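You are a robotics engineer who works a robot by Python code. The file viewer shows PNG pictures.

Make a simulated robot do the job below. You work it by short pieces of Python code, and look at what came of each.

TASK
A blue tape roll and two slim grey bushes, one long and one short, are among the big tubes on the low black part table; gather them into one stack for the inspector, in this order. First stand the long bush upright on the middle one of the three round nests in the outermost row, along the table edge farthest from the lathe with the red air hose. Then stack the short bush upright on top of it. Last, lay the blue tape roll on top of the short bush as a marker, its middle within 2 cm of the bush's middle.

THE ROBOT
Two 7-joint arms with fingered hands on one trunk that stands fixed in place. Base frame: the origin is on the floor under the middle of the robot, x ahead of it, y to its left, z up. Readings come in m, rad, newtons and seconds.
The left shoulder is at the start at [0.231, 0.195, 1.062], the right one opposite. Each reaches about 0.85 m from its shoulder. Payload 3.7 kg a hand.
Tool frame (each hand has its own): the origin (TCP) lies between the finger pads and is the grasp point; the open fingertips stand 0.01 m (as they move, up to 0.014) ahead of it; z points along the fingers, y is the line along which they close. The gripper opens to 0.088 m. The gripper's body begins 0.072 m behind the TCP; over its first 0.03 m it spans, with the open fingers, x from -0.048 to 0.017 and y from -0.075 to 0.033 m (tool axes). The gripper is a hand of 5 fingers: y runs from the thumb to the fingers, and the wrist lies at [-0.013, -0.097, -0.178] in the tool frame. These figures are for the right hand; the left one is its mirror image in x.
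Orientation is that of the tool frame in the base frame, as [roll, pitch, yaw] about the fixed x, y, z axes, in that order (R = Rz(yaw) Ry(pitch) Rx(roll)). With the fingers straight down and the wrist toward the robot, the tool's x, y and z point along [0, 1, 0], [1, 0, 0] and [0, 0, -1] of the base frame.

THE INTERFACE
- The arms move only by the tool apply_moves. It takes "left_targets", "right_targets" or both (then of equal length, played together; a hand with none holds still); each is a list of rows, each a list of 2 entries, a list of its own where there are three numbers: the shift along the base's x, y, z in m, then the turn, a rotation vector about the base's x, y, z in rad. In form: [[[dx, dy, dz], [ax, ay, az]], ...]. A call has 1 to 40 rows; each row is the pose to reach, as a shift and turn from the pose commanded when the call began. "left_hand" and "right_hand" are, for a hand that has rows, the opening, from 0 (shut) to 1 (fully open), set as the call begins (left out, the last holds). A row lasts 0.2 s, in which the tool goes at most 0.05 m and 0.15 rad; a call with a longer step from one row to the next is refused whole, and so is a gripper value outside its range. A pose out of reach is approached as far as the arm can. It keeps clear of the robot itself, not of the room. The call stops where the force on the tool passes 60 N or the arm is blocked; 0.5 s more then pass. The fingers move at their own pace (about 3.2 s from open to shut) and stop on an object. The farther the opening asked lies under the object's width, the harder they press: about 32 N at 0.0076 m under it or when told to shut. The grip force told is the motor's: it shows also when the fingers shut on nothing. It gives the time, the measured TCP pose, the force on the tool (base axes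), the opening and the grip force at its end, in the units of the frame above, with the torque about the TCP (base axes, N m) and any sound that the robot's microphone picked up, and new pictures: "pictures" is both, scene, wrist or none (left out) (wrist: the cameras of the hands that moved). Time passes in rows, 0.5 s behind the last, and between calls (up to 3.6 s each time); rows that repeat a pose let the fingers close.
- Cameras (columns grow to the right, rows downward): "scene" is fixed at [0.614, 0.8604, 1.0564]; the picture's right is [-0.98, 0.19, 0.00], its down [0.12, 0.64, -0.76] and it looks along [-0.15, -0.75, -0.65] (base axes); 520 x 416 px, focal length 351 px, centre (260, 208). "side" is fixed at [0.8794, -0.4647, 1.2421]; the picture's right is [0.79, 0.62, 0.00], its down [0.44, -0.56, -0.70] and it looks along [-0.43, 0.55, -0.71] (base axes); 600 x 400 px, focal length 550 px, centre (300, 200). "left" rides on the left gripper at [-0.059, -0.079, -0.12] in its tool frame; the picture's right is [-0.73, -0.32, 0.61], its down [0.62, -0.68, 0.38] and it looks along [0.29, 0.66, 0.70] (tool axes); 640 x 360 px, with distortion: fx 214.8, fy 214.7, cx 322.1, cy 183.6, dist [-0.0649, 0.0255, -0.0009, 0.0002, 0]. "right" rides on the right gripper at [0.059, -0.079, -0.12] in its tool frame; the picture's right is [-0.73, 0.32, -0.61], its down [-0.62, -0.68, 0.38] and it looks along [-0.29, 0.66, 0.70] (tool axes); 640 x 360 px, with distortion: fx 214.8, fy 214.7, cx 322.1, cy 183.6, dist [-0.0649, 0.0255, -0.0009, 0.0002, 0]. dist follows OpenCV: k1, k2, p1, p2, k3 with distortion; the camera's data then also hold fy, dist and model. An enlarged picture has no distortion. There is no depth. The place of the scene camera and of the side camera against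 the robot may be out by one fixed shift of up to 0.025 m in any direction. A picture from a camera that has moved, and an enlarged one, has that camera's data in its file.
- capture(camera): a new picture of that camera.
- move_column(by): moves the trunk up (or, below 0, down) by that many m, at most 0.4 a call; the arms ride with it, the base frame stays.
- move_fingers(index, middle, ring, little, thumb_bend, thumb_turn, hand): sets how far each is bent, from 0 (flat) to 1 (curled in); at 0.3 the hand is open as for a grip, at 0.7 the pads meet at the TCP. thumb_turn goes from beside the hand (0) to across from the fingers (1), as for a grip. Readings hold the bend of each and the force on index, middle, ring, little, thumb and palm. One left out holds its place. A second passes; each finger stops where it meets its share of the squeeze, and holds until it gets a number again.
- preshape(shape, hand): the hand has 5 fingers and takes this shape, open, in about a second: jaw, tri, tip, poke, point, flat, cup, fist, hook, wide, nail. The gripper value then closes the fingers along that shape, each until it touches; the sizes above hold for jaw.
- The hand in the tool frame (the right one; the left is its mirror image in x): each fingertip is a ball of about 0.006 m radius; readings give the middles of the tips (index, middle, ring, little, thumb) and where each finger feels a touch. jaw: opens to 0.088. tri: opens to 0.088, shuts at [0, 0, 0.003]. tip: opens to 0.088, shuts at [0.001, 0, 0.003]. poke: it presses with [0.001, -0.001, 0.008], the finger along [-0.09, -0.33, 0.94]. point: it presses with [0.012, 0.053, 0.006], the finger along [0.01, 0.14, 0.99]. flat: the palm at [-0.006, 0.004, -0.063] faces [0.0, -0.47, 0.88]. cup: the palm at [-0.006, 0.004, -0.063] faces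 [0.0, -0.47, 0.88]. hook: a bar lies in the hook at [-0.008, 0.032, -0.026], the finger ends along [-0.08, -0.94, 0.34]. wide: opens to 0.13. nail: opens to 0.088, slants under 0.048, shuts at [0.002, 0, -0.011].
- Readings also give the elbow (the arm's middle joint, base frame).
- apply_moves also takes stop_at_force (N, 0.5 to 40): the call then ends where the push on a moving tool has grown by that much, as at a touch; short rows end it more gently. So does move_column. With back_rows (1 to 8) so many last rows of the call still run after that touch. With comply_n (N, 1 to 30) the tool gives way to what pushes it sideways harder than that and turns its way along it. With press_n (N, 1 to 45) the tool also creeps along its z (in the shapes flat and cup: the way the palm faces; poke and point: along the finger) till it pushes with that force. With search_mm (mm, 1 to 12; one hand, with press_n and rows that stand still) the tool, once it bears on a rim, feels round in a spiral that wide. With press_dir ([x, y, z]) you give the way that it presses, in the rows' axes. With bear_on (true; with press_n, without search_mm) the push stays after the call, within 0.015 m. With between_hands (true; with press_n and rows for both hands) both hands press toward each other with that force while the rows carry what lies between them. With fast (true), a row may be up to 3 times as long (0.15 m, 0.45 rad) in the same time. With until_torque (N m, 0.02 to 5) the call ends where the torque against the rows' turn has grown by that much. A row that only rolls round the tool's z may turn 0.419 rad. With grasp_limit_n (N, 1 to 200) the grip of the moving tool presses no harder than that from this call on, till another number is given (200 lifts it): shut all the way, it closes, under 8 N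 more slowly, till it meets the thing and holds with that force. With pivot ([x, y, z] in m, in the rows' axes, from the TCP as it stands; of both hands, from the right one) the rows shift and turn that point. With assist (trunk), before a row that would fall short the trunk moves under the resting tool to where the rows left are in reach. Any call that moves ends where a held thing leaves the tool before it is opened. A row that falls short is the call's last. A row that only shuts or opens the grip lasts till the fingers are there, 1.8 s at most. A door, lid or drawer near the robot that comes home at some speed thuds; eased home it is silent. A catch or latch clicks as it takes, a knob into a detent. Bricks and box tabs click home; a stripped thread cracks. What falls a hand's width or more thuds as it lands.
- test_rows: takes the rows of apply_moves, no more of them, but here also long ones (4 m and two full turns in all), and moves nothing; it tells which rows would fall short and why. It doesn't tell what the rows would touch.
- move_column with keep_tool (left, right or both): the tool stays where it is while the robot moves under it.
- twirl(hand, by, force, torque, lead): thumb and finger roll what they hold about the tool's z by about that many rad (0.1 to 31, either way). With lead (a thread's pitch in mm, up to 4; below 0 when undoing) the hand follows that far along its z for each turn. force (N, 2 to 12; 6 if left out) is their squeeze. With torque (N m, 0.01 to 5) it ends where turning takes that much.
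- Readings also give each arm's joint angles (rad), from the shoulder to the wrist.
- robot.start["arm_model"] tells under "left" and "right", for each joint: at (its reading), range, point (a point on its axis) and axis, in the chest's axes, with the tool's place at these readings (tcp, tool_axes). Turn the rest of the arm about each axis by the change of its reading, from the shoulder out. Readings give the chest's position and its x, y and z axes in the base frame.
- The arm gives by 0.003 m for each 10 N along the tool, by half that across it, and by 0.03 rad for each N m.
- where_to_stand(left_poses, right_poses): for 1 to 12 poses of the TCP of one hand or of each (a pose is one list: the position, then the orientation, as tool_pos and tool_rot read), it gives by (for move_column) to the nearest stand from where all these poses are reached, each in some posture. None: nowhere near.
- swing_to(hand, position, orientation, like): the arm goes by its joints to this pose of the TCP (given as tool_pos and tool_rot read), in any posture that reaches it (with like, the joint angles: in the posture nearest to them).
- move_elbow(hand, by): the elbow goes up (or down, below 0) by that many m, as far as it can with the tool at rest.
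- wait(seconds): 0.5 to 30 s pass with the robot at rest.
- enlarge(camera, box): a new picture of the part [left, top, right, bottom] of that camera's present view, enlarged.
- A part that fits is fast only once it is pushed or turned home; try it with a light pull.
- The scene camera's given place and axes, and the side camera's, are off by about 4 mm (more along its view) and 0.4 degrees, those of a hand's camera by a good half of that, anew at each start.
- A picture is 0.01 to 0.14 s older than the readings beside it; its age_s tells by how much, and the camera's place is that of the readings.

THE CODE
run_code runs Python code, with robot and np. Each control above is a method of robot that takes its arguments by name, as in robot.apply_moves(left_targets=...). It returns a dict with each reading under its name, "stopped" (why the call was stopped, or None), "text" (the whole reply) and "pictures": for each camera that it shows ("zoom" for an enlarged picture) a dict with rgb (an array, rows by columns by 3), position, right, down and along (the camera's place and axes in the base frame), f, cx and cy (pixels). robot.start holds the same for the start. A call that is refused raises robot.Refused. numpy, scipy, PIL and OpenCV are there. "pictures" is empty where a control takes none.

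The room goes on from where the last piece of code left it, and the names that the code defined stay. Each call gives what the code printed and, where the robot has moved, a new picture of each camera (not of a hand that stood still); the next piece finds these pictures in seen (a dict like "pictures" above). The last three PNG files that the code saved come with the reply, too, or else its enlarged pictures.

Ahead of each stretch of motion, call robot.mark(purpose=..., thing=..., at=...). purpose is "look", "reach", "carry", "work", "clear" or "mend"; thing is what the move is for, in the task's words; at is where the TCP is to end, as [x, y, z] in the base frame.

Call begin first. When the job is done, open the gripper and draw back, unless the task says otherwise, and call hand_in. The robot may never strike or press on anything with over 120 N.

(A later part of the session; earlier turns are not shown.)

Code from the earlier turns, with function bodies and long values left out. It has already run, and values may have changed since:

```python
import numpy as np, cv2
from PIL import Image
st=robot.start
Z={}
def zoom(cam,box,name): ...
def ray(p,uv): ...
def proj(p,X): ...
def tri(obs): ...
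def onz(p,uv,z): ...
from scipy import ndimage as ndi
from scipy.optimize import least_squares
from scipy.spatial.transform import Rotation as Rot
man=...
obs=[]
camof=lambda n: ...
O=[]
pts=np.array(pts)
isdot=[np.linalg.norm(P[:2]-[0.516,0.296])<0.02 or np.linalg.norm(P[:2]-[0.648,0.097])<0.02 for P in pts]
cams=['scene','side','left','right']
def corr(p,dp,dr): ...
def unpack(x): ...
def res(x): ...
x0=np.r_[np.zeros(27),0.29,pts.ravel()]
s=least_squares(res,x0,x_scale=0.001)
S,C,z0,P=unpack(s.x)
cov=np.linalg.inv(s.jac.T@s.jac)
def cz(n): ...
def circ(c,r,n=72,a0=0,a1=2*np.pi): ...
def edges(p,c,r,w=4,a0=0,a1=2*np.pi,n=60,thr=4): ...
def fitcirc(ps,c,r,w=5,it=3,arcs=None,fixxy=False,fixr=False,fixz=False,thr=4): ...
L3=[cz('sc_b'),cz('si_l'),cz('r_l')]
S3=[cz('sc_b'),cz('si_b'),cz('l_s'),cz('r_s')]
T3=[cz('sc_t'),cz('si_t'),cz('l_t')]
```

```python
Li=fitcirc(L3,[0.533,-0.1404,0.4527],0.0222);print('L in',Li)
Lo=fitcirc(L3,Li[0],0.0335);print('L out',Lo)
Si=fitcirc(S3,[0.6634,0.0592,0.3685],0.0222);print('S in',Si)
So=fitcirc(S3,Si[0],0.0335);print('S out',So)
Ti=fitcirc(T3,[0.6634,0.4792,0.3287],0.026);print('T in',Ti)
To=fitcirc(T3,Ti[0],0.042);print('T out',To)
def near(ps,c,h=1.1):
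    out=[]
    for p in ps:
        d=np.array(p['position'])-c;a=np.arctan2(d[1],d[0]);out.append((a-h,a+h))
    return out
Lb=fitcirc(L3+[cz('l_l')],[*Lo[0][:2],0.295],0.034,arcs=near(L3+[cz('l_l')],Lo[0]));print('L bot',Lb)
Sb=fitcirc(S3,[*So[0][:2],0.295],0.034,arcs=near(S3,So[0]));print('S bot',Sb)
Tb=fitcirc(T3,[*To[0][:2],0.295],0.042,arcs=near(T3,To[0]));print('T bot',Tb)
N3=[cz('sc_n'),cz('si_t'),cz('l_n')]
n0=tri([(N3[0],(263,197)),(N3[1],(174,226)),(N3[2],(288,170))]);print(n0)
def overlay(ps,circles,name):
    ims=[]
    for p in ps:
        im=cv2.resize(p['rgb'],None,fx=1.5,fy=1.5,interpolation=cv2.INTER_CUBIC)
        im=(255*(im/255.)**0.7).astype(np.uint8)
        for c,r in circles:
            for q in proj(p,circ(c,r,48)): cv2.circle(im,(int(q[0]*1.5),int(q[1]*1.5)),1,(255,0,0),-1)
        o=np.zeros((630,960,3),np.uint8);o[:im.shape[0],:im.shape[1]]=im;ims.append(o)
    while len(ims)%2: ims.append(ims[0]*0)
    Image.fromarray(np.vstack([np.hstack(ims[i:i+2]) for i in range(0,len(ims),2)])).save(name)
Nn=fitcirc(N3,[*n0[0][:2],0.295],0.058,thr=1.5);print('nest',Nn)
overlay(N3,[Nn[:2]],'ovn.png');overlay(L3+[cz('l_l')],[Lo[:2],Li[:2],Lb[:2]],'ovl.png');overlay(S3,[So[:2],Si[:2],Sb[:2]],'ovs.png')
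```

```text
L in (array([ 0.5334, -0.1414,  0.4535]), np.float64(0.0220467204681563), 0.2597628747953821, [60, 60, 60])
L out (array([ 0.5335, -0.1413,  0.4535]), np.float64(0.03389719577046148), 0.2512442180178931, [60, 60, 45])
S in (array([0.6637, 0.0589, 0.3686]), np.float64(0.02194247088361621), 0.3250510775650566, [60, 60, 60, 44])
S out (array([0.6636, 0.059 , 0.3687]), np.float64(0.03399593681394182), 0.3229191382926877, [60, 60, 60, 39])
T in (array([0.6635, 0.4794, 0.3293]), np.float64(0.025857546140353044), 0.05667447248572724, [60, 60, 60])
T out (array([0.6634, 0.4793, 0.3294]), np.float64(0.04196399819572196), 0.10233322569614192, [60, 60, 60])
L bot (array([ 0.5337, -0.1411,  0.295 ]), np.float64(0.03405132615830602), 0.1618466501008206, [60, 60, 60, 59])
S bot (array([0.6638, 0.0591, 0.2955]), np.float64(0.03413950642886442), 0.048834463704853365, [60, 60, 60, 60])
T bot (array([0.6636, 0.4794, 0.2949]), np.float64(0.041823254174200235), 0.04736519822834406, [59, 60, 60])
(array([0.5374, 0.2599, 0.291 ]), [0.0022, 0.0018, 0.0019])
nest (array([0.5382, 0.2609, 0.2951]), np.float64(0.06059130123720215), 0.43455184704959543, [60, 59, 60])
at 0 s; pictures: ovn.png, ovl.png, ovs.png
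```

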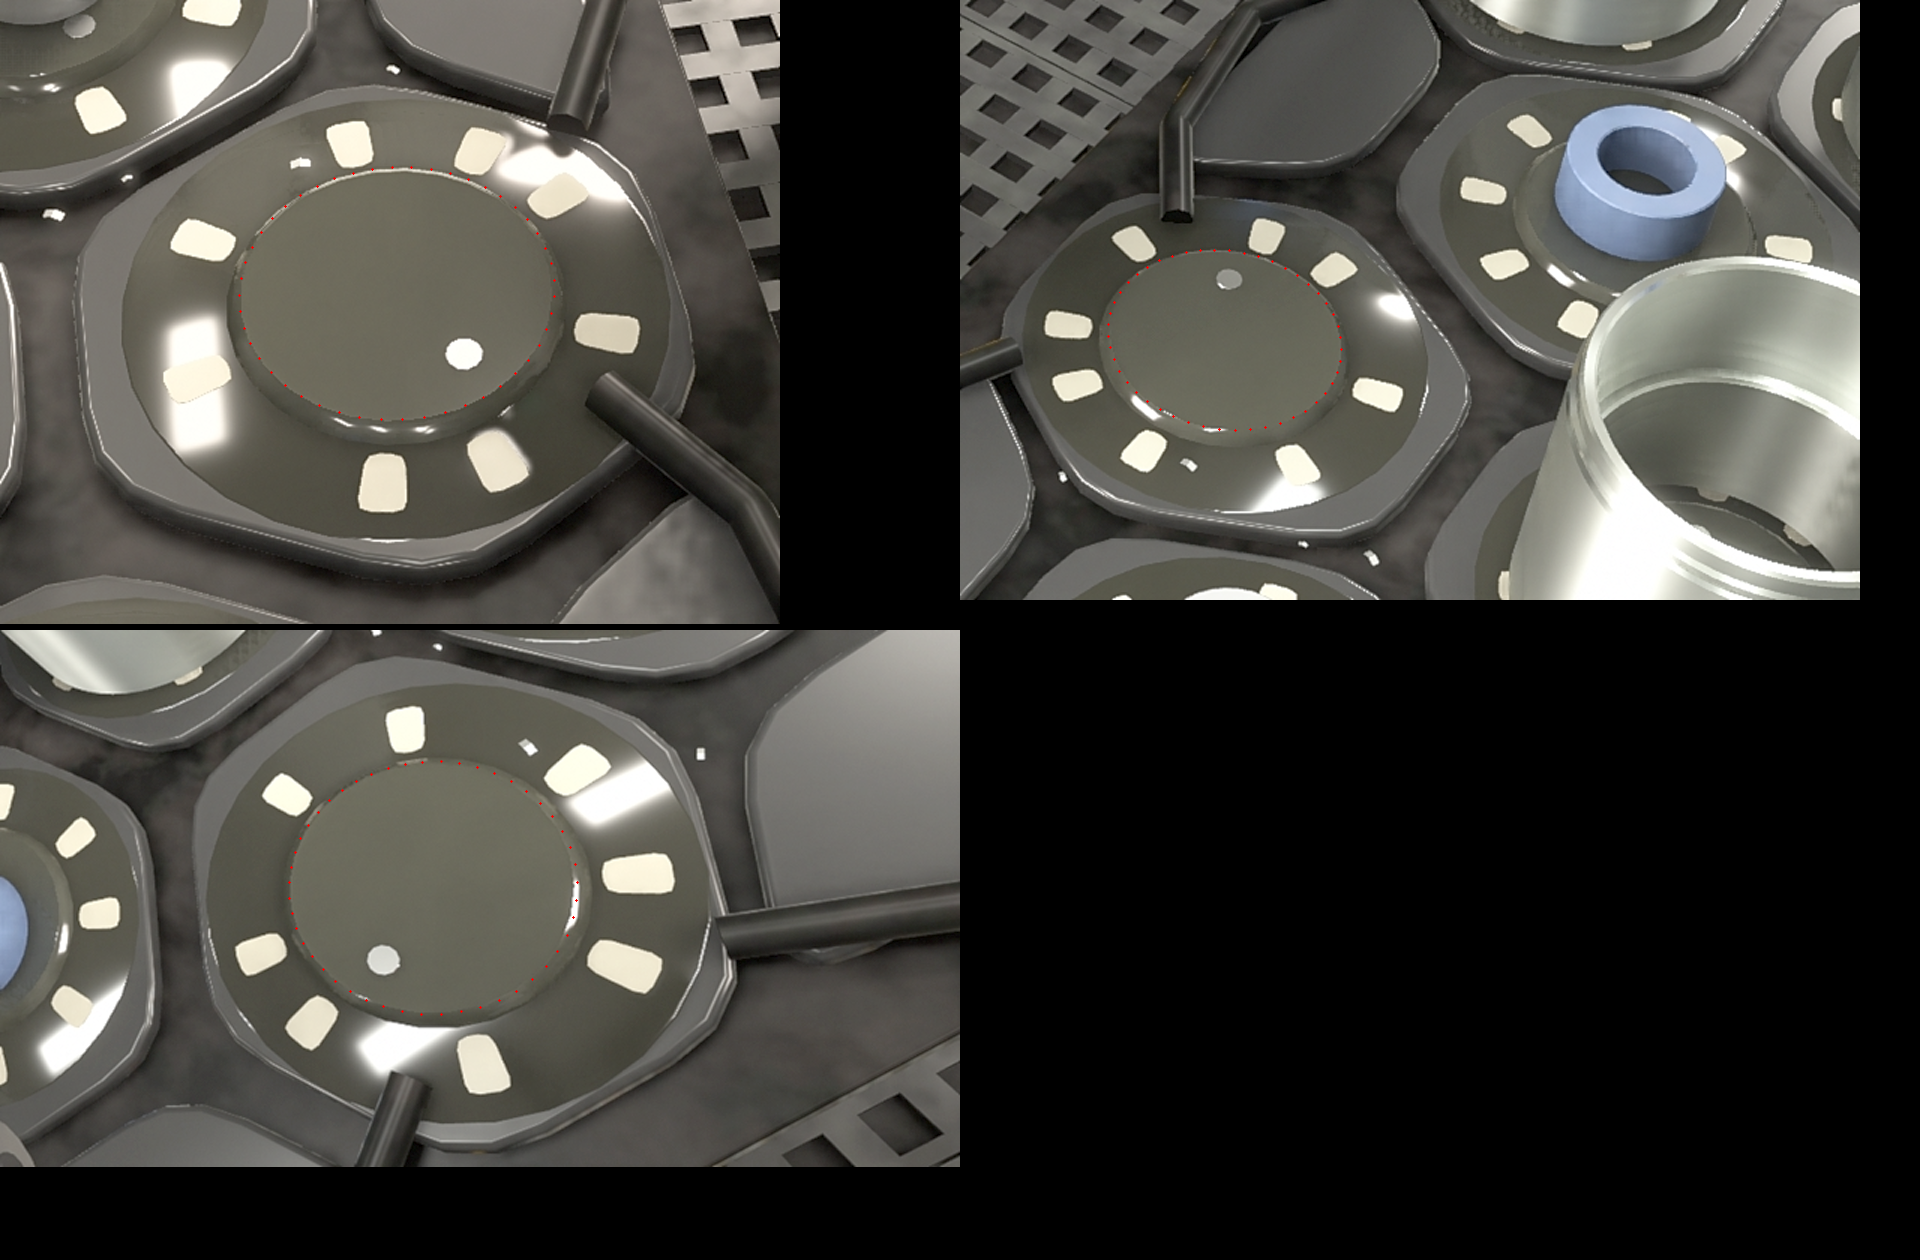

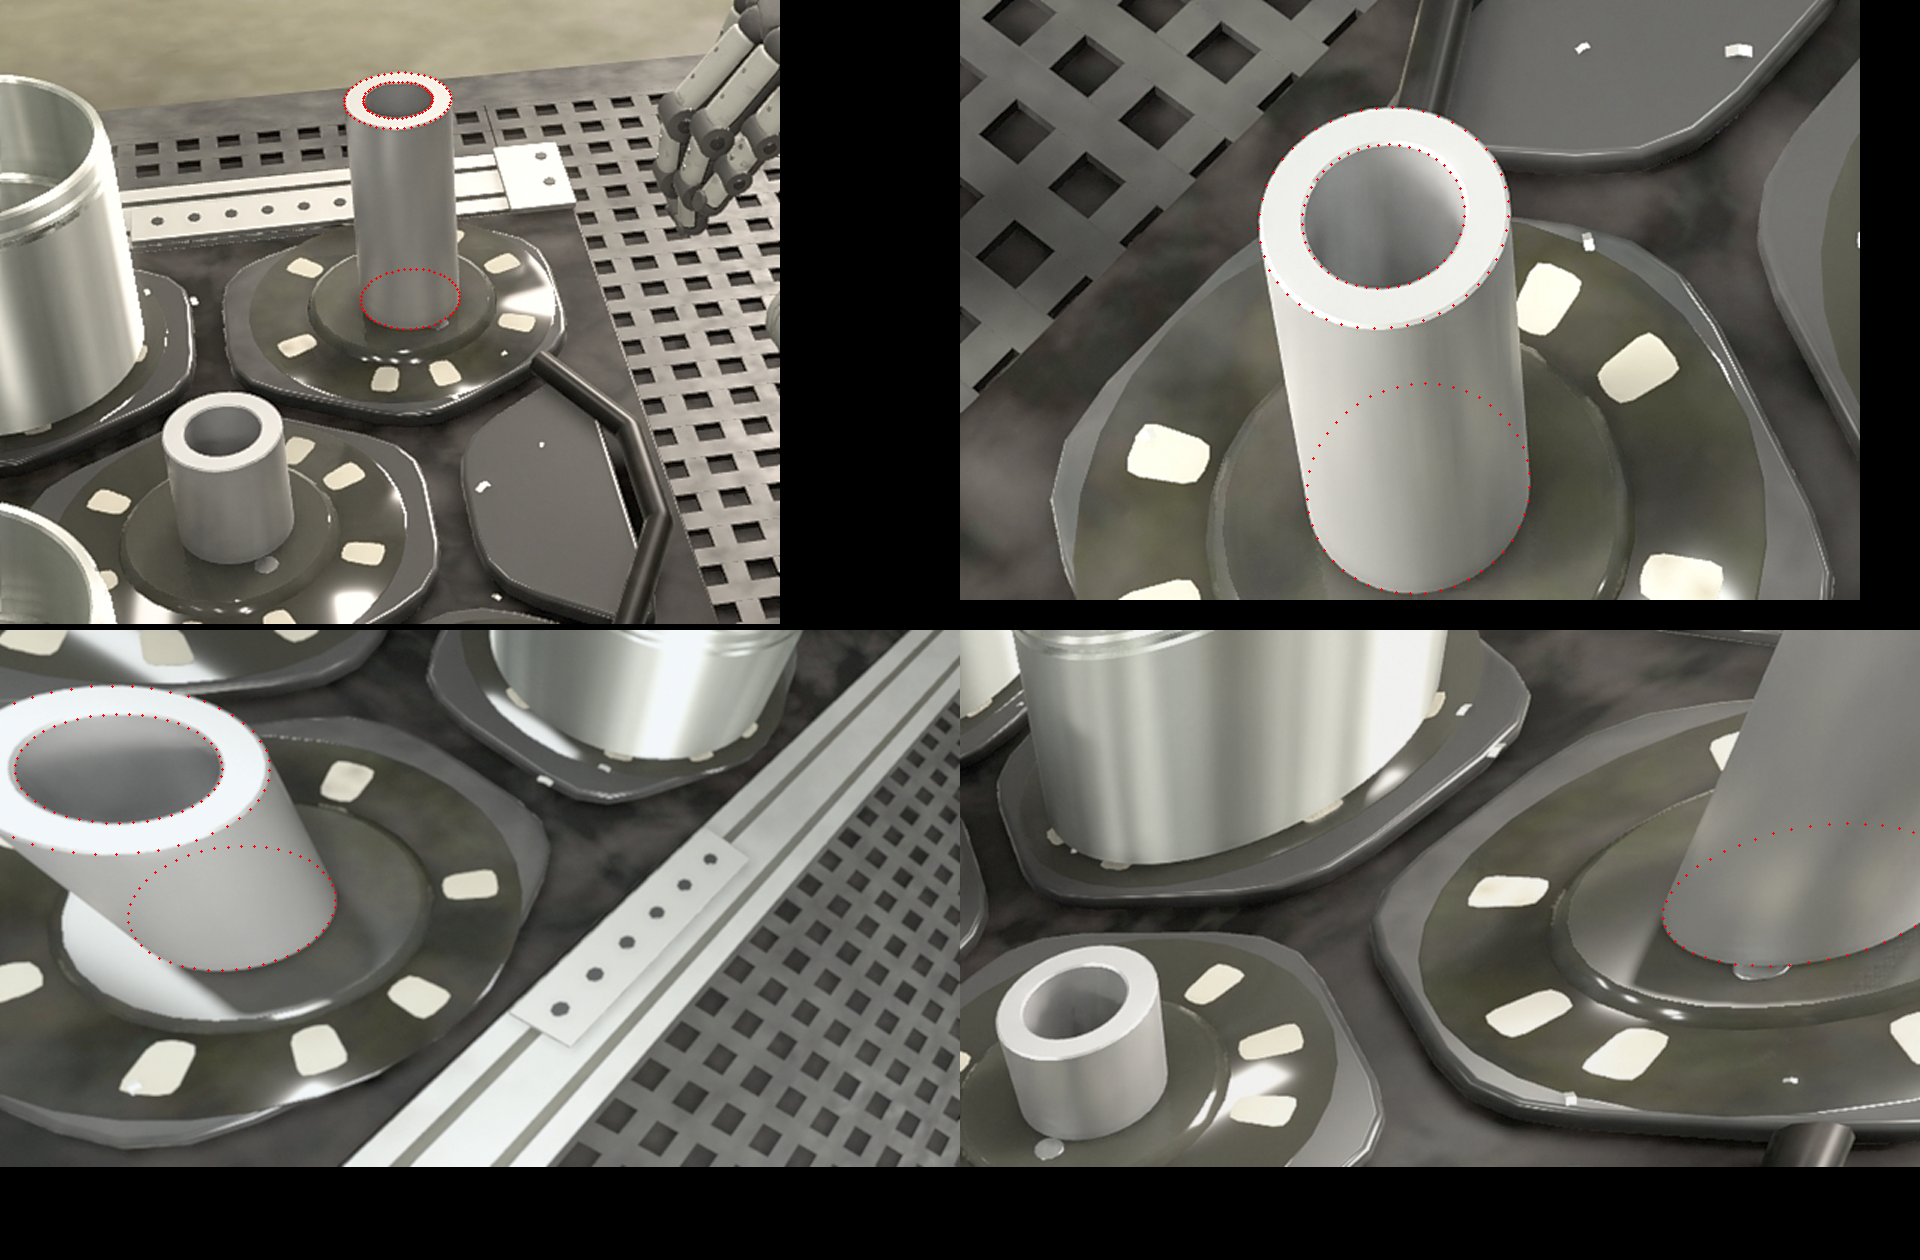

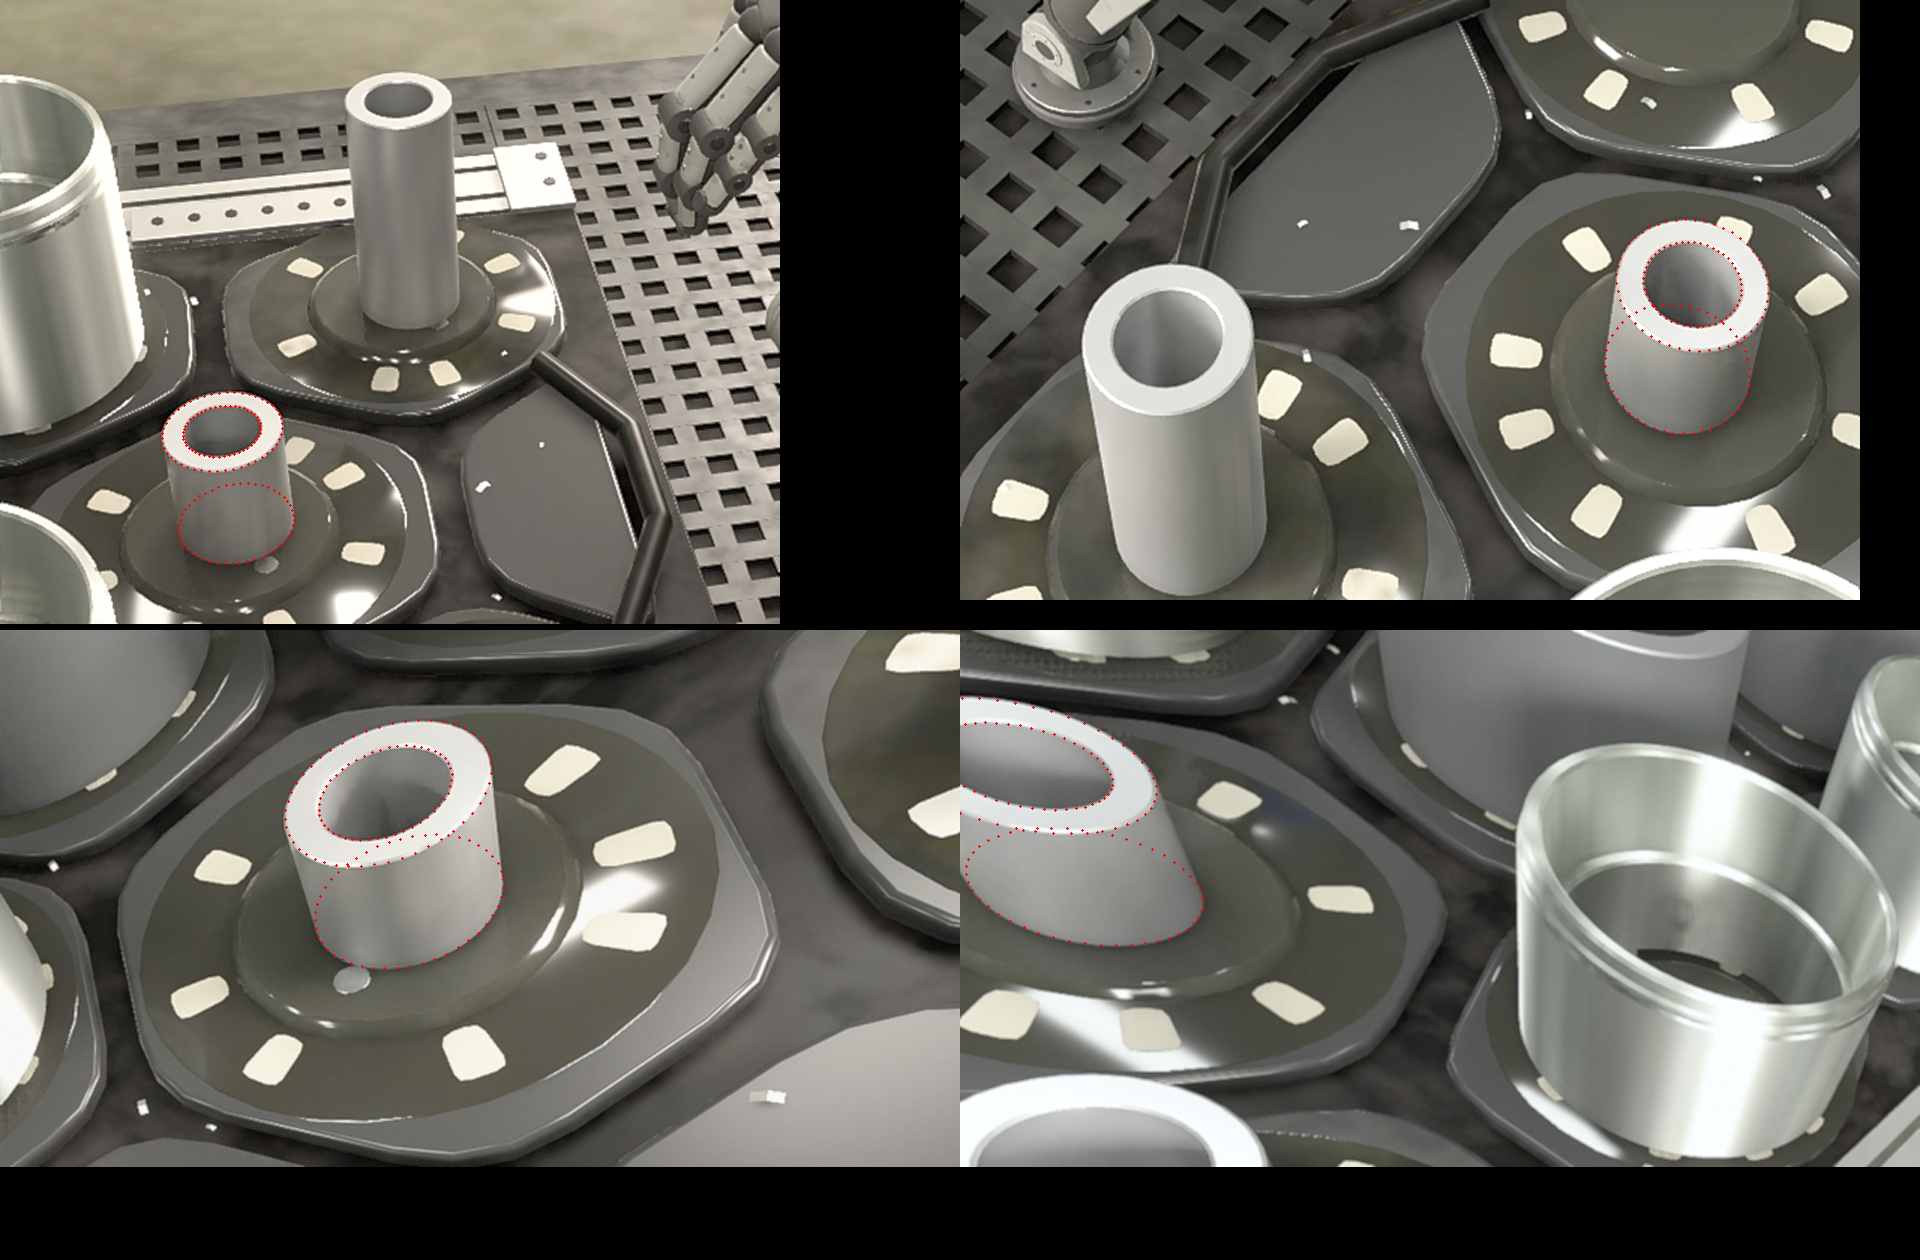

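```python
LB=np.array([0.5335,-0.1412,0.4535]);SB=np.array([0.6637,0.059,0.3687]);TP=np.array([0.6635,0.4794,0.3293]);NE=np.array([0.538,0.261,0.295])
sc=corr(st['pictures']['scene'],*C['scene']);si=corr(st['pictures']['side'],*C['side']);lf=corr(st['pictures']['left'],*C['left']);rt=corr(st['pictures']['right'],*C['right'])
print('tube mid',tri([(sc,(132.5,259)),(si,(508,268)),(lf,(353,119))]))
print('tube left near',tri([(si,(472,109)),(lf,(268,296))]))
print('tube right',tri([(sc,(142,165)),(rt,(186,85))]))
print('tube left 2',onz(si,(578,152),0.45))
def pose(p,yaw=0): return [float(p[0]),float(p[1]),float(p[2]),float(np.pi),0.0,float(np.pi/2+np.radians(yaw))]
for hand,nm,p,yaws in [('right','L',LB-[0,0,0.025],[0,30,45]),('right','N',NE+[0,0,0.133],[0,30,45,60]),('left','L',LB-[0,0,0.025],[0,-30,-45]),('left','N',NE+[0,0,0.133],[0,-30]),('right','S',SB-[0,0,0.02],[0,30]),('left','S',SB-[0,0,0.02],[0,-20]),('left','T',TP-[0,0,0.017],[0,20,35])]:
    for y in yaws:
        try:
            r=robot.where_to_stand(**{hand+'_poses':[pose(p,y)]});print(hand,nm,y,r['text'])
        except Exception as e: print(hand,nm,y,'ERR',e)
zoom('scene',[265,70,390,190],'sc_h');zoom('side',[310,0,430,85],'si_h');zoom('scene',[180,0,260,60],'sc_hr')
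```

```text
tube mid (array([0.8048, 0.2612, 0.437 ]), [0.0022, 0.0023, 0.0036])
tube left near (array([0.5335, 0.6785, 0.4328]), [0.0016, 0.0016])
tube right (array([ 0.8013, -0.1375,  0.4431]), [0.0051, 0.0051])
tube left 2 [0.7977 0.6547 0.45  ]
right L 0 by: 0.0
right L 30 by: 0.0
right L 45 by: 0.0
right N 0 by: None
right N 30 by: None
right N 45 by: None
right N 60 by: None
left L 0 by: 0.0
left L -30 by: 0.0
left L -45 by: 0.0
left N 0 by: 0.0
left N -30 by: 0.0
right S 0 by: None
right S 30 by: None
left S 0 by: None
left S -20 by: None
left T 0 by: None
left T 20 by: None
left T 35 by: None
sc_h {'position': array([0.614 , 0.8604, 1.0564]), 'right': array([-0.9814,  0.1919,  0.    ]), 'down': array([ 0.1244,  0.6364, -0.7612]), 'along': array([-0.1461, -0.7471, -0.6485]), 'f': 1218.0, 'cx': 26.0, 'cy': 478.4, 'age_s': 0.064, 'rgb': (416, 520, 3)}
si_h {'position': array([ 0.8794, -0.4647,  1.2421]), 'right': array([0.7852, 0.6193, 0.    ]), 'down': array([ 0.4415, -0.5598, -0.7012]), 'along': array([-0.4342,  0.5506, -0.713 ]), 'f': 2585.9, 'cx': -29.4, 'cy': 941.2, 'age_s': 0.089, 'rgb': (400, 600, 3)}
sc_hr {'position': array([0.614 , 0.8604, 1.0564]), 'right': array([-0.9814,  0.1919,  0.    ]), 'down': array([ 0.1244,  0.6364, -0.7612]), 'along': array([-0.1461, -0.7471, -0.6485]), 'f': 2283.7, 'cx': 520.0, 'cy': 1352.0, 'age_s': 0.064, 'rgb': (416, 520, 3)}
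at 0 s; pictures: scene, side, sc_h.png, si_h.png, sc_hr.png
```

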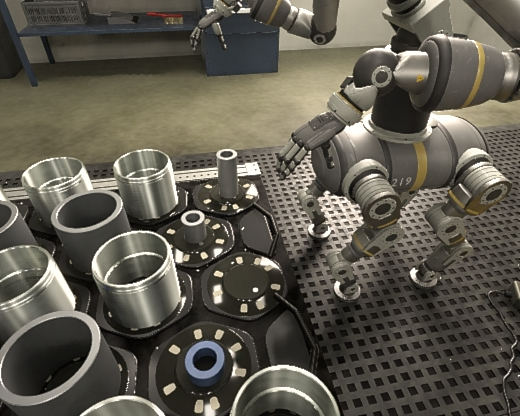

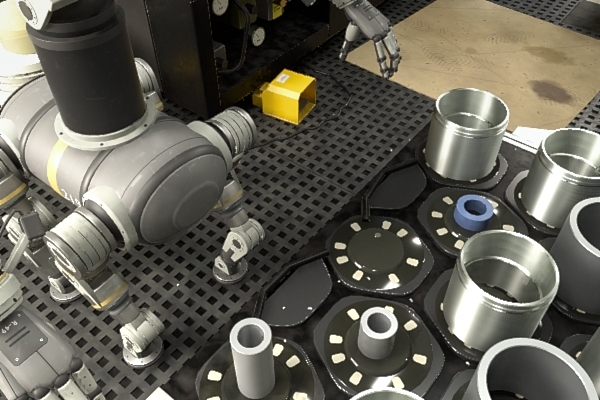

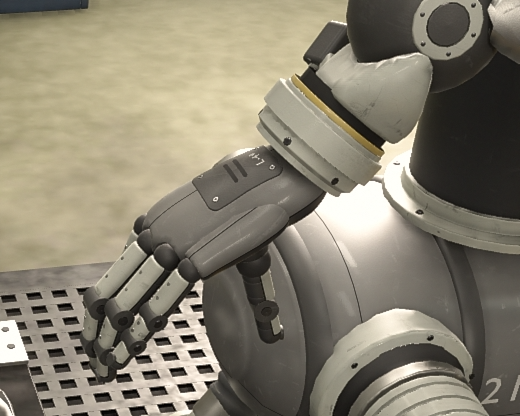

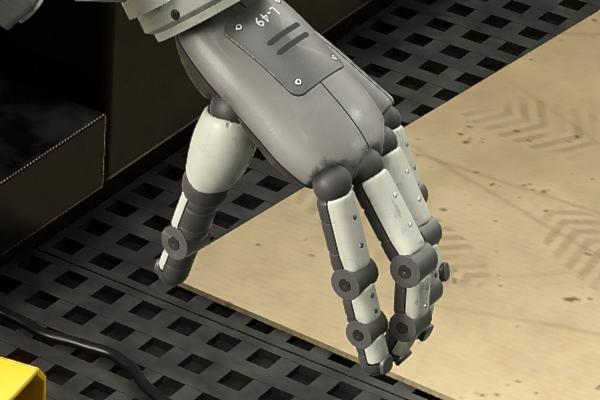

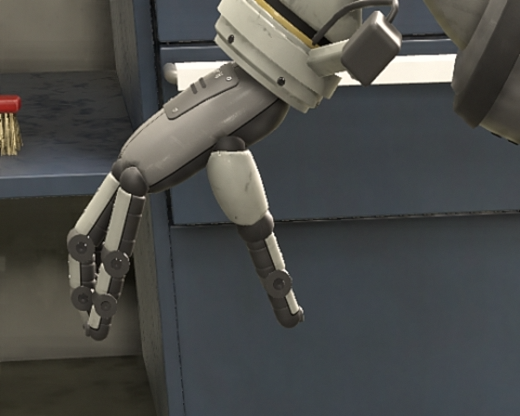

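```python
AM=st['arm_model']
def fk(hand,q,cp,ca):
    m=AM[hand];R=np.eye(3);t=np.zeros(3);pp=[]
    for i in range(7):
        a=np.array(m['axis'][i]);p=np.array(m['point'][i]);pp.append(R@p+t)
        Ri=Rot.from_rotvec(a/np.linalg.norm(a)*(q[i]-m['at'][i])).as_matrix()
        t=R@(p-Ri@p)+t;R=R@Ri
    Rc=np.array(ca).T
    return cp+Rc@(R@np.array(m['tcp'])+t),Rc@R@np.array(m['tool_axes']).T,cp+np.array(pp)@Rc.T
cp0=np.array(st['chest position']);ca0=np.array(st['chest axes'])
for h in ['left','right']:
    p,R,pp=fk(h,st[h+'_joint angles'],cp0,ca0);print(p,'\n',R,'\n',pp,'\n wrist in tool',(pp[5:]-p)@R)
    ds=[]
    for e in np.linspace(0.035,1,20):
        q=list(st[h+'_joint angles']);q[3]=e;_,_,pp=fk(h,q,cp0,ca0);ds.append(np.linalg.norm(pp[5]-pp[1]))
    print(np.array(ds))
R0=np.array([[0,1,0],[1,0,0],[0,0,-1.]]).T
def Rt(yaw=0,tilt=0,roll=0): # tilt>0: fingers lean forward (away from wrist)
    return (Rot.from_euler('z',yaw,degrees=True)*Rot.from_euler('y',-tilt,degrees=True)*Rot.from_euler('x',roll,degrees=True)).as_matrix()@R0
def pose(p,R): return [float(v) for v in np.r_[p,Rot.from_matrix(R).as_euler('xyz')]]
def row(p0,Ra,p1,Rb): return [[float(v) for v in np.array(p1)-p0],[float(v) for v in Rot.from_matrix(Rb@Ra.T).as_rotvec()]]
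for hand,nm,p,y in [('left','S',SB-[0,0,0.02],-15),('left','T',TP-[0,0,0.017],30),('right','S',SB-[0,0,0.02],30),('right','N',NE+[0,0,0.133],50)]:
    p0=np.array(st[hand+'_tool_pos'])
    r=robot.test_rows(**{hand+'_targets':[row(p0,R0,p+[0,0,h],Rt(y)) for h in [0.2,0.15,0.1,0.05,0.0]]});print(hand,nm,r['text'])
```

```text
[0.4214 0.3258 0.6904] 
 [[-0.0009  1.     -0.0018]
 [ 1.      0.001  -0.0016]
 [-0.0016 -0.0018 -1.    ]] 
 [[0.231  0.1253 1.0616]
 [0.231  0.1953 1.0616]
 [0.1618 0.2505 1.0154]
 [0.0212 0.3902 0.8894]
 [0.1214 0.3864 0.867 ]
 [0.3248 0.3385 0.8684]
 [0.3579 0.3385 0.8244]] 
 wrist in tool [[ 0.0126 -0.0969 -0.1778]
 [ 0.0126 -0.0637 -0.1339]]
[0.641  0.642  0.6426 0.6428 0.6426 0.642  0.6409 0.6395 0.6376 0.6354 0.6327 0.6296 0.6261 0.6222 0.6179 0.6132 0.6081 0.6027 0.5968 0.5905]
[ 0.5418 -0.4023  0.7136] 
 [[ 0.0005  1.      0.0004]
 [ 1.     -0.0006  0.0007]
 [ 0.0007  0.0004 -1.    ]] 
 [[ 0.231  -0.1247  1.0616]
 [ 0.231  -0.1947  1.0616]
 [ 0.2044 -0.2364  0.9748]
 [ 0.1684 -0.3482  0.7714]
 [ 0.2626 -0.3821  0.7947]
 [ 0.4448 -0.415   0.8914]
 [ 0.478  -0.415   0.8475]] 
 wrist in tool [[-0.0126 -0.0969 -0.1778]
 [-0.0126 -0.0637 -0.1339]]
[0.6409 0.6419 0.6425 0.6427 0.6425 0.6419 0.6409 0.6394 0.6376 0.6353 0.6326 0.6295 0.626  0.6222 0.6179 0.6132 0.6081 0.6026 0.5967 0.5905]
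left S every row is in reach
left fingertips at the last pose, as now bent (base frame): [[0.709, 0.042, 0.347], [0.714, 0.055, 0.346], [0.717, 0.069, 0.349], [0.719, 0.082, 0.365], [0.615, 0.072, 0.348]]
left T left hand would fall short: row 4, 5 (row 4: the arm is stretched; short by 0.038 m and 0.0 rad; no clear posture reaches the last pose from here; with assist the robot looks for a place from which the rows are in reach)
left fingertips at the last pose, as now bent (base frame): [[0.708, 0.5, 0.311], [0.702, 0.513, 0.31], [0.695, 0.525, 0.313], [0.686, 0.535, 0.329], [0.62, 0.455, 0.312]]
right S right hand would fall short: row 5 (row 5: the arm is stretched; short by 0.034 m and 0.0 rad; the last pose is in reach with the trunk moved by -0.05 m; with assist the robot looks for a place from which the rows are in reach)
right fingertips at the last pose, as now bent (base frame): [[0.702, 0.088, 0.347], [0.71, 0.076, 0.346], [0.717, 0.064, 0.349], [0.722, 0.052, 0.365], [0.619, 0.034, 0.348]]
right N right hand would fall short: row 5 (row 5: joint 2 at its end (1 is at the shoulder); short by 0.005 m and 0.0 rad; the last pose is in reach with the trunk moved by -0.05 m; with assist the robot looks for a place from which the rows are in reach)
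right fingertips at the last pose, as now bent (base frame): [[0.565, 0.301, 0.426], [0.576, 0.293, 0.425], [0.587, 0.284, 0.428], [0.595, 0.274, 0.444], [0.505, 0.222, 0.427]]
at 0 s; pictures: scene, side
```

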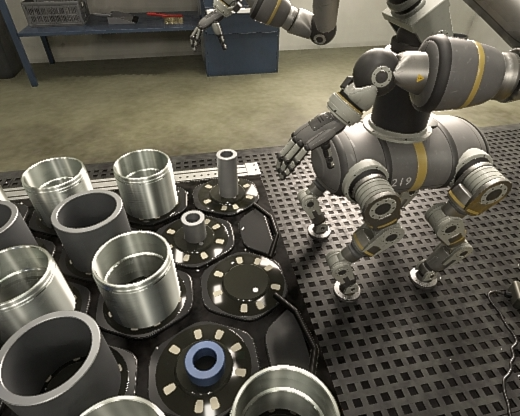

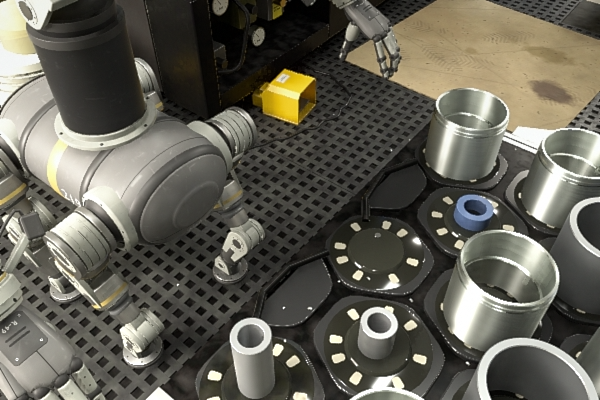

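```python
def planeview(p,tp,R,x,name,ys=(-0.11,0.09),zs=(-0.14,0.03),s=5000):
    Y,Zz=np.meshgrid(np.arange(ys[0],ys[1],1/s),np.arange(zs[0],zs[1],1/s))
    X=np.array(tp)+np.stack([0*Y+x,Y,Zz],-1).reshape(-1,3)@R.T
    uv=(proj(p,X)-0.5).reshape(*Y.shape,2).astype(np.float32)
    im=cv2.remap(p['rgb'],uv[...,0],uv[...,1],cv2.INTER_CUBIC);im=(255*(im/255.)**0.7).astype(np.uint8)
    for y in np.arange(-0.1,0.09,0.01):
        for z in np.arange(-0.13,0.03,0.01):
            cv2.circle(im,(int(round((y-ys[0])*s)),int(round((z-zs[0])*s))),3 if abs(y)<1e-6 or abs(z)<1e-6 else 1,(255,0,0),-1)
    Image.fromarray(im).save(name)
planeview(cz('sc_hr'),st['right_tool_pos'],R0,0.002,'hand_r.png')
planeview(cz('si_h'),st['left_tool_pos'],R0,-0.002,'hand_l.png')
p0=np.array(st['left_tool_pos'])
for h in [0,0.01,0.02,0.03,0.04,0.05]:
    r=robot.test_rows(left_targets=[row(p0,R0,TP+[0,0,k],Rt(30)) for k in [0.2,h-0.017]]);print(h,r['text'].split('\n')[0])
for tl in [10,20]:
    r=robot.test_rows(left_targets=[row(p0,R0,TP+[0,0,k],Rt(30,tl)) for k in [0.2,-0.017]]);print('tilt',tl,r['text'].split('\n')[0])
for x in [0.9,0.92,0.94,0.96,0.98,1.0,1.03,1.06]:
    r=robot.test_rows(left_targets=[row(p0,R0,[x,0.2,0.68],Rt(0))]);print(x,r['text'].split('\n')[0])
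```

```text
0 left hand would fall short: row 2 (row 2: the arm is stretched; short by 0.086 m and 0.0 rad; no clear posture reaches the last pose from here; with assist the robot looks for a place from which the rows are in reach)
0.01 left hand would fall short: row 2 (row 2: the arm is stretched; short by 0.078 m and 0.0 rad; no clear posture reaches the last pose from here; with assist the robot looks for a place from which the rows are in reach)
0.02 left hand would fall short: row 2 (row 2: the arm is stretched; short by 0.068 m and 0.0 rad; no clear posture reaches the last pose from here; with assist the robot looks for a place from which the rows are in reach)
0.03 left hand would fall short: row 2 (row 2: the arm is stretched; short by 0.056 m and 0.0 rad; no clear posture reaches the last pose from here; with assist the robot looks for a place from which the rows are in reach)
0.04 left hand would fall short: row 2 (row 2: the arm is stretched; short by 0.046 m and 0.0 rad; no clear posture reaches the last pose from here; with assist the robot looks for a place from which the rows are in reach)
0.05 left hand would fall short: row 2 (row 2: the arm is stretched; short by 0.037 m and 0.0 rad; no clear posture reaches the last pose from here; with assist the robot looks for a place from which the rows are in reach)
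tilt 10 left hand would fall short: row 2 (row 2: the arm is stretched; short by 0.083 m and 0.0 rad; no clear posture reaches the last pose from here; with assist the robot looks for a place from which the rows are in reach)
tilt 20 left hand would fall short: row 2 (row 2: the arm is stretched; short by 0.088 m and 0.0 rad; no clear posture reaches the last pose from here; with assist the robot looks for a place from which the rows are in reach)
0.9 every row is in reach
0.92 every row is in reach
0.94 every row is in reach
0.96 left hand would fall short: row 1 (row 1: the arm is stretched; short by 0.023 m and 0.0 rad; no clear posture reaches the last pose from here; with assist the robot looks for a place from which the rows are in reach)
0.98 left hand would fall short: row 1 (row 1: the arm is stretched; short by 0.043 m and 0.0 rad; no clear posture reaches the last pose from here; with assist the robot looks for a place from which the rows are in reach)
1.0 left hand would fall short: row 1 (row 1: the arm is stretched; short by 0.063 m and 0.0 rad; no clear posture reaches the last pose from here; with assist the robot looks for a place from which the rows are in reach)
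1.03 left hand would fall short: row 1 (row 1: the arm is stretched; short by 0.095 m and 0.0 rad; no clear posture reaches the last pose from here; with assist the robot looks for a place from which the rows are in reach)
1.06 left hand would fall short: row 1 (row 1: the arm is stretched; short by 0.124 m and 0.0 rad; no clear posture reaches the last pose from here; with assist the robot looks for a place from which the rows are in reach)
at 0 s; pictures: scene, side, hand_r.png, hand_l.png
```

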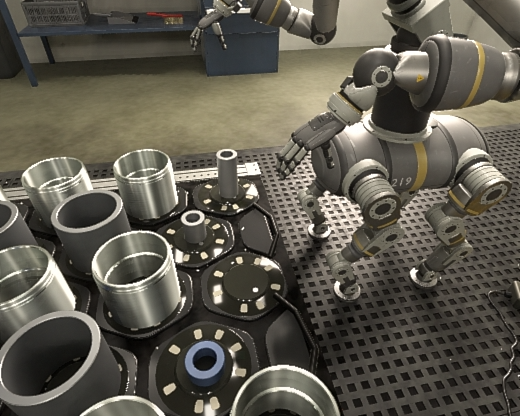

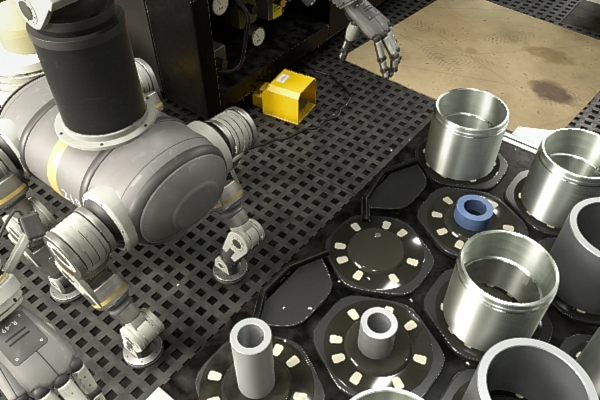

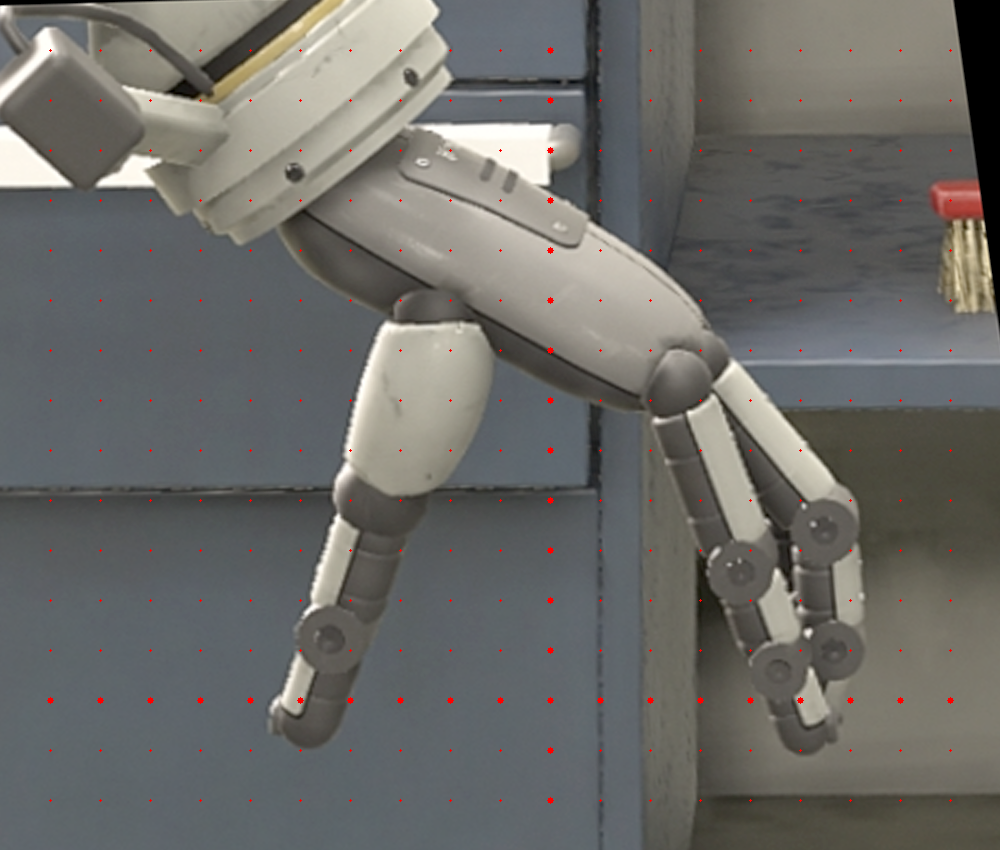

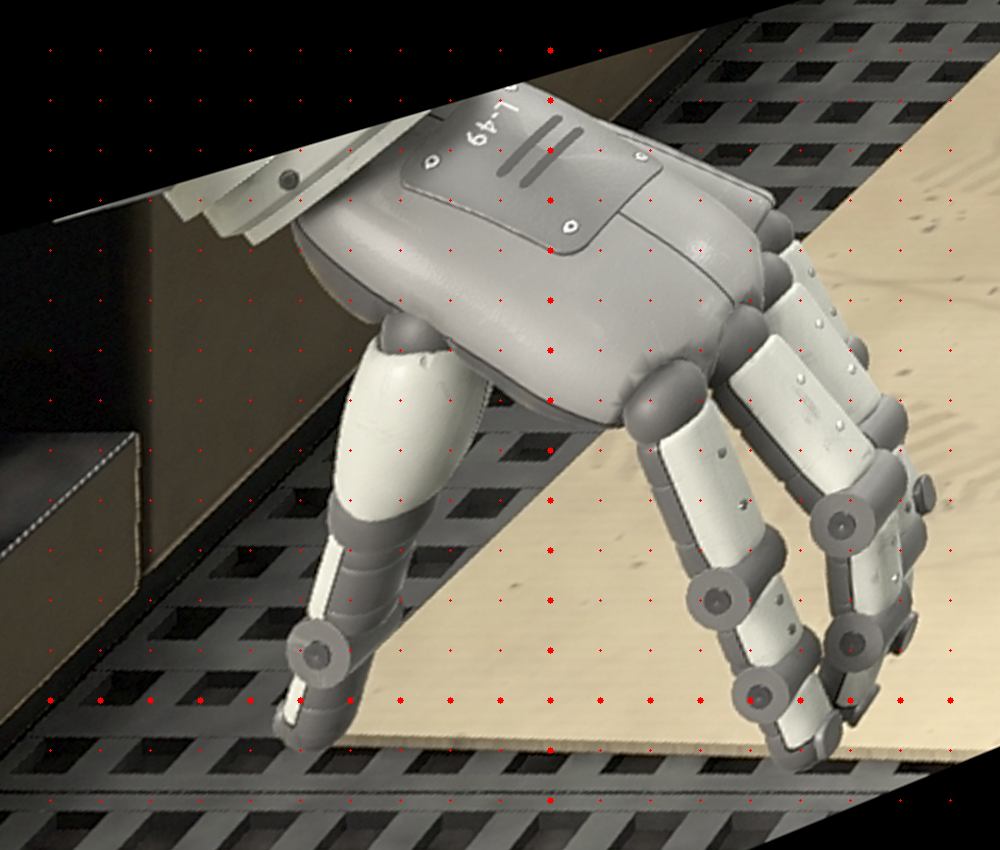

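```python
import re
def short(t):
    t=t.split('\n')[0]
    return t.replace('with assist the robot looks for a place from which the rows are in reach','').replace('hand would fall short:','')
for hand,sg in [('right',-1),('left',1)]:
    p0=np.array(st[hand+'_tool_pos'])
    for h in [0,0.02,0.04,0.05,0.06,0.07,0.08]:
        r=robot.test_rows(**{hand+'_targets':[row(p0,R0,TP*[1,sg,1]+[0,0,k],Rt(30*sg)) for k in [0.2,h-0.017]]})
        w=robot.where_to_stand(**{hand+'_poses':[pose(TP*[1,sg,1]+[0,0,h-0.017],Rt(30*sg))]})
        print(hand,h,short(r['text']),w['text'])
p0=np.array(st['left_tool_pos'])
for z in [0.34,0.32,0.3,0.28,0.26,0.24,0.22,0.2,0.18]:
    r=robot.test_rows(left_targets=[row(p0,R0,[0.42,0.40,z],Rt(0))]);w=robot.where_to_stand(left_poses=[pose([0.42,0.4,z],Rt(0))]);print(z,short(r['text']),w['text'])
for z in [0.5,0.48,0.46,0.44,0.42,0.4]:
    w=robot.where_to_stand(left_poses=[pose([*TP[:2],z],Rt(30))]);print(z,w['text'])
```

```text
right 0 right  row 2 (row 2: the arm is stretched; short by 0.088 m and 0.0 rad; no clear posture reaches the last pose from here; ) by: None
right 0.02 right  row 2 (row 2: the arm is stretched; short by 0.067 m and 0.0 rad; the last pose is in reach with the trunk moved by -0.05 m; ) by: None
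right 0.04 right  row 2 (row 2: the arm is stretched; short by 0.047 m and 0.0 rad; the last pose is in reach with the trunk moved by -0.05 m; ) by: None
right 0.05 right  row 2 (row 2: the arm is stretched; short by 0.038 m and 0.0 rad; the last pose is in reach with the trunk moved by -0.05 m; ) by: None
right 0.06 right  row 2 (row 2: the arm is stretched; short by 0.028 m and 0.0 rad; the last pose is in reach with the trunk moved by -0.05 m; ) by: None
right 0.07 right  row 2 (row 2: the arm is stretched; short by 0.017 m and 0.0 rad; the last pose is in reach with the trunk moved by -0.05 m; ) by: None
right 0.08 right  row 2 (row 2: the arm is stretched; short by 0.007 m and 0.0 rad; the last pose is in reach with the trunk moved by -0.05 m; ) by: None
left 0 left  row 2 (row 2: the arm is stretched; short by 0.086 m and 0.0 rad; no clear posture reaches the last pose from here; ) by: None
left 0.02 left  row 2 (row 2: the arm is stretched; short by 0.068 m and 0.0 rad; no clear posture reaches the last pose from here; ) by: None
left 0.04 left  row 2 (row 2: the arm is stretched; short by 0.046 m and 0.0 rad; no clear posture reaches the last pose from here; ) by: None
left 0.05 left  row 2 (row 2: the arm is stretched; short by 0.037 m and 0.0 rad; no clear posture reaches the last pose from here; ) by: None
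left 0.06 left  row 2 (row 2: the arm is stretched; short by 0.026 m and 0.0 rad; no clear posture reaches the last pose from here; ) by: None
left 0.07 left  row 2 (row 2: the arm is stretched; short by 0.018 m and 0.0 rad; no clear posture reaches the last pose from here; ) by: None
left 0.08 left  row 2 (row 2: the arm is stretched; short by 0.007 m and 0.0 rad; no clear posture reaches the last pose from here; ) by: None
0.34 every row is in reach by: 0.0
0.32 every row is in reach by: None
0.3 every row is in reach by: None
0.28 left  row 1 (row 1: the arm is stretched; short by 0.007 m and 0.0 rad; no clear posture reaches the last pose from here; ) by: None
0.26 left  row 1 (row 1: the arm is stretched; short by 0.028 m and 0.0 rad; no clear posture reaches the last pose from here; ) by: None
0.24 left  row 1 (row 1: the arm is stretched; short by 0.046 m and 0.0 rad; no clear posture reaches the last pose from here; ) by: None
0.22 left  row 1 (row 1: the arm is stretched; short by 0.065 m and 0.0 rad; no clear posture reaches the last pose from here; ) by: None
0.2 left  row 1 (row 1: the arm is stretched; short by 0.085 m and 0.0 rad; no clear posture reaches the last pose from here; ) by: None
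0.18 left  row 1 (row 1: the arm is stretched; short by 0.104 m and 0.0 rad; no clear posture reaches the last pose from here; ) by: None
0.5 by: 0.0
0.48 by: 0.0
0.46 by: 0.0
0.44 by: None
0.42 by: None
0.4 by: None
at 0 s; pictures: scene, side
```

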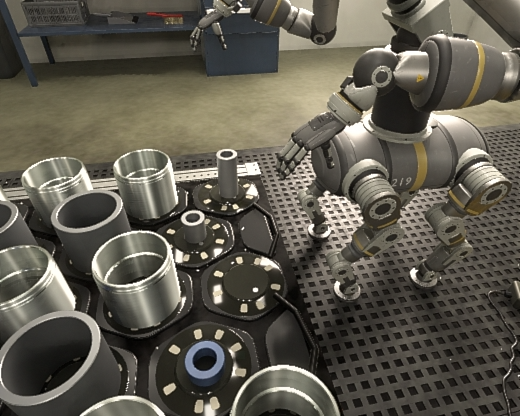

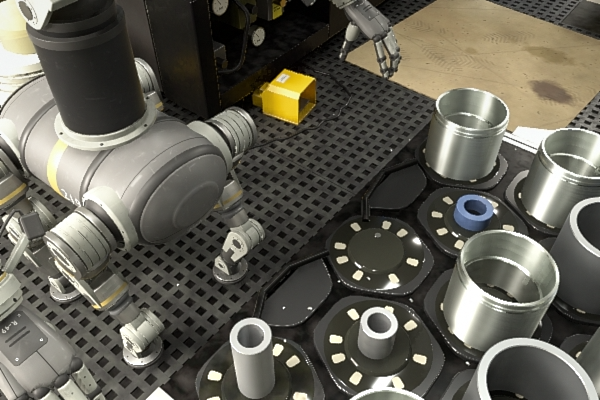

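```python
from scipy.interpolate import CubicSpline
from scipy.spatial.transform import Slerp
from math import comb
cmd={'p':np.array([0.4223,0.3256,0.6913]),'R':R0.copy()}
def bez(P,n=400):
    P=np.array(P,float);k=len(P)-1;t=np.linspace(0,1,n)[:,None]
    return sum(comb(k,i)*t**i*(1-t)**(k-i)*P[i] for i in range(k+1))
def rounded(W,rad):
    W=np.array(W,float);out=[W[0][None]]
    for i in range(1,len(W)-1):
        a,b=W[i-1]-W[i],W[i+1]-W[i];la,lb=np.linalg.norm(a),np.linalg.norm(b)
        ra=min(rad,la*(0.7 if i==1 else 0.5));rb=min(rad,lb*(0.7 if i==len(W)-2 else 0.5))
        out.append(bez([W[i]+a/la*ra,W[i],W[i]+b/lb*rb],40))
    out.append(W[-1][None]);return np.vstack(out)
def mkrows(W,R1=None,v=0.04,acc=0.01,rad=0.06,v0=0.0,rot=(0,1)):
    P=rounded([cmd['p']]+list(W),rad);s=np.r_[0,np.cumsum(np.linalg.norm(np.diff(P,axis=0),axis=1))];Ltot=s[-1]
    R1=cmd['R'] if R1 is None else R1;rv=Rot.from_matrix(R1@cmd['R'].T).as_rotvec()
    n=1
    while True:
        k=np.arange(n);stp=np.minimum(v,np.minimum(v0+acc*(k+0.5),acc*(n-k-0.5)))
        if stp.sum()>=Ltot: break
        n+=1
    ss=np.cumsum(stp)/stp.sum()*Ltot
    Q=np.stack([np.interp(ss,s,P[:,i]) for i in range(3)],-1)
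    fr=np.clip((ss/Ltot-rot[0])/(rot[1]-rot[0]),0,1)
    return [[[float(x) for x in q-cmd['p']],[float(x) for x in rv*f]] for q,f in zip(Q,fr)]
def show(r,keys=('t','stopped','left_tool_pos','left_tool_rot','left_contact_force','left_wrist_torque','left_width','left_gripper_force','left_finger forces')):
    print({k:r.get(k) for k in keys})
def go(rows,**kw):
    r=robot.apply_moves(left_targets=rows,**kw)
    if r['stopped'] is None:
        cmd['p']=cmd['p']+np.array(rows[-1][0]);cmd['R']=Rot.from_rotvec(rows[-1][1]).as_matrix()@cmd['R']
    else:
        cmd['p']=np.array(r['left_tool_pos']);print('STOPPED',r['stopped'])
    return r
Rg=Rt(-25);XC=0.003
gL=LB-[0,0,0.014]-Rg[:,0]*XC
rows=mkrows([gL+[0,0,0.13],gL+[0,0,0.05]],Rg,v=0.045,acc=0.012,rad=0.12)
print(len(rows),gL)
gN=np.r_[NE[:2],gL[2]]-Rg[:,0]*XC
print(robot.test_rows(left_targets=rows+[row(cmd['p'],R0,p,Rg) for p in [gL,gL+[0,0,0.1],gN+[0,0,0.1],gN]])['text'])
# rails beside the near row
print('rail',tri([(cz('sc_n'),(402,262)),(cz('si_t'),(145,142))]),tri([(cz('sc_n'),(378,82)),(cz('si_t'),(38,237)),(cz('l_n'),(484,203))]))
```

```text
17 [ 0.5322 -0.1439  0.4395]
left hand would fall short: row 2, 3, 4, 5 (row 2: joint 4 at its end (1 is at the shoulder); short by 0.009 m and 0.0 rad; another posture of the arm reaches the last pose; with assist the robot looks for a place from which the rows are in reach)
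left fingertips at the last pose, as now bent (base frame): [[0.579, 0.233, 0.438], [0.585, 0.245, 0.437], [0.591, 0.258, 0.44], [0.595, 0.271, 0.456], [0.491, 0.28, 0.439]]
rail (array([0.4701, 0.3213, 0.2924]), [0.0007, 0.0007]) (array([0.4563, 0.1872, 0.2904]), [0.0015, 0.0018, 0.0004])
at 0 s; pictures: scene, side
```

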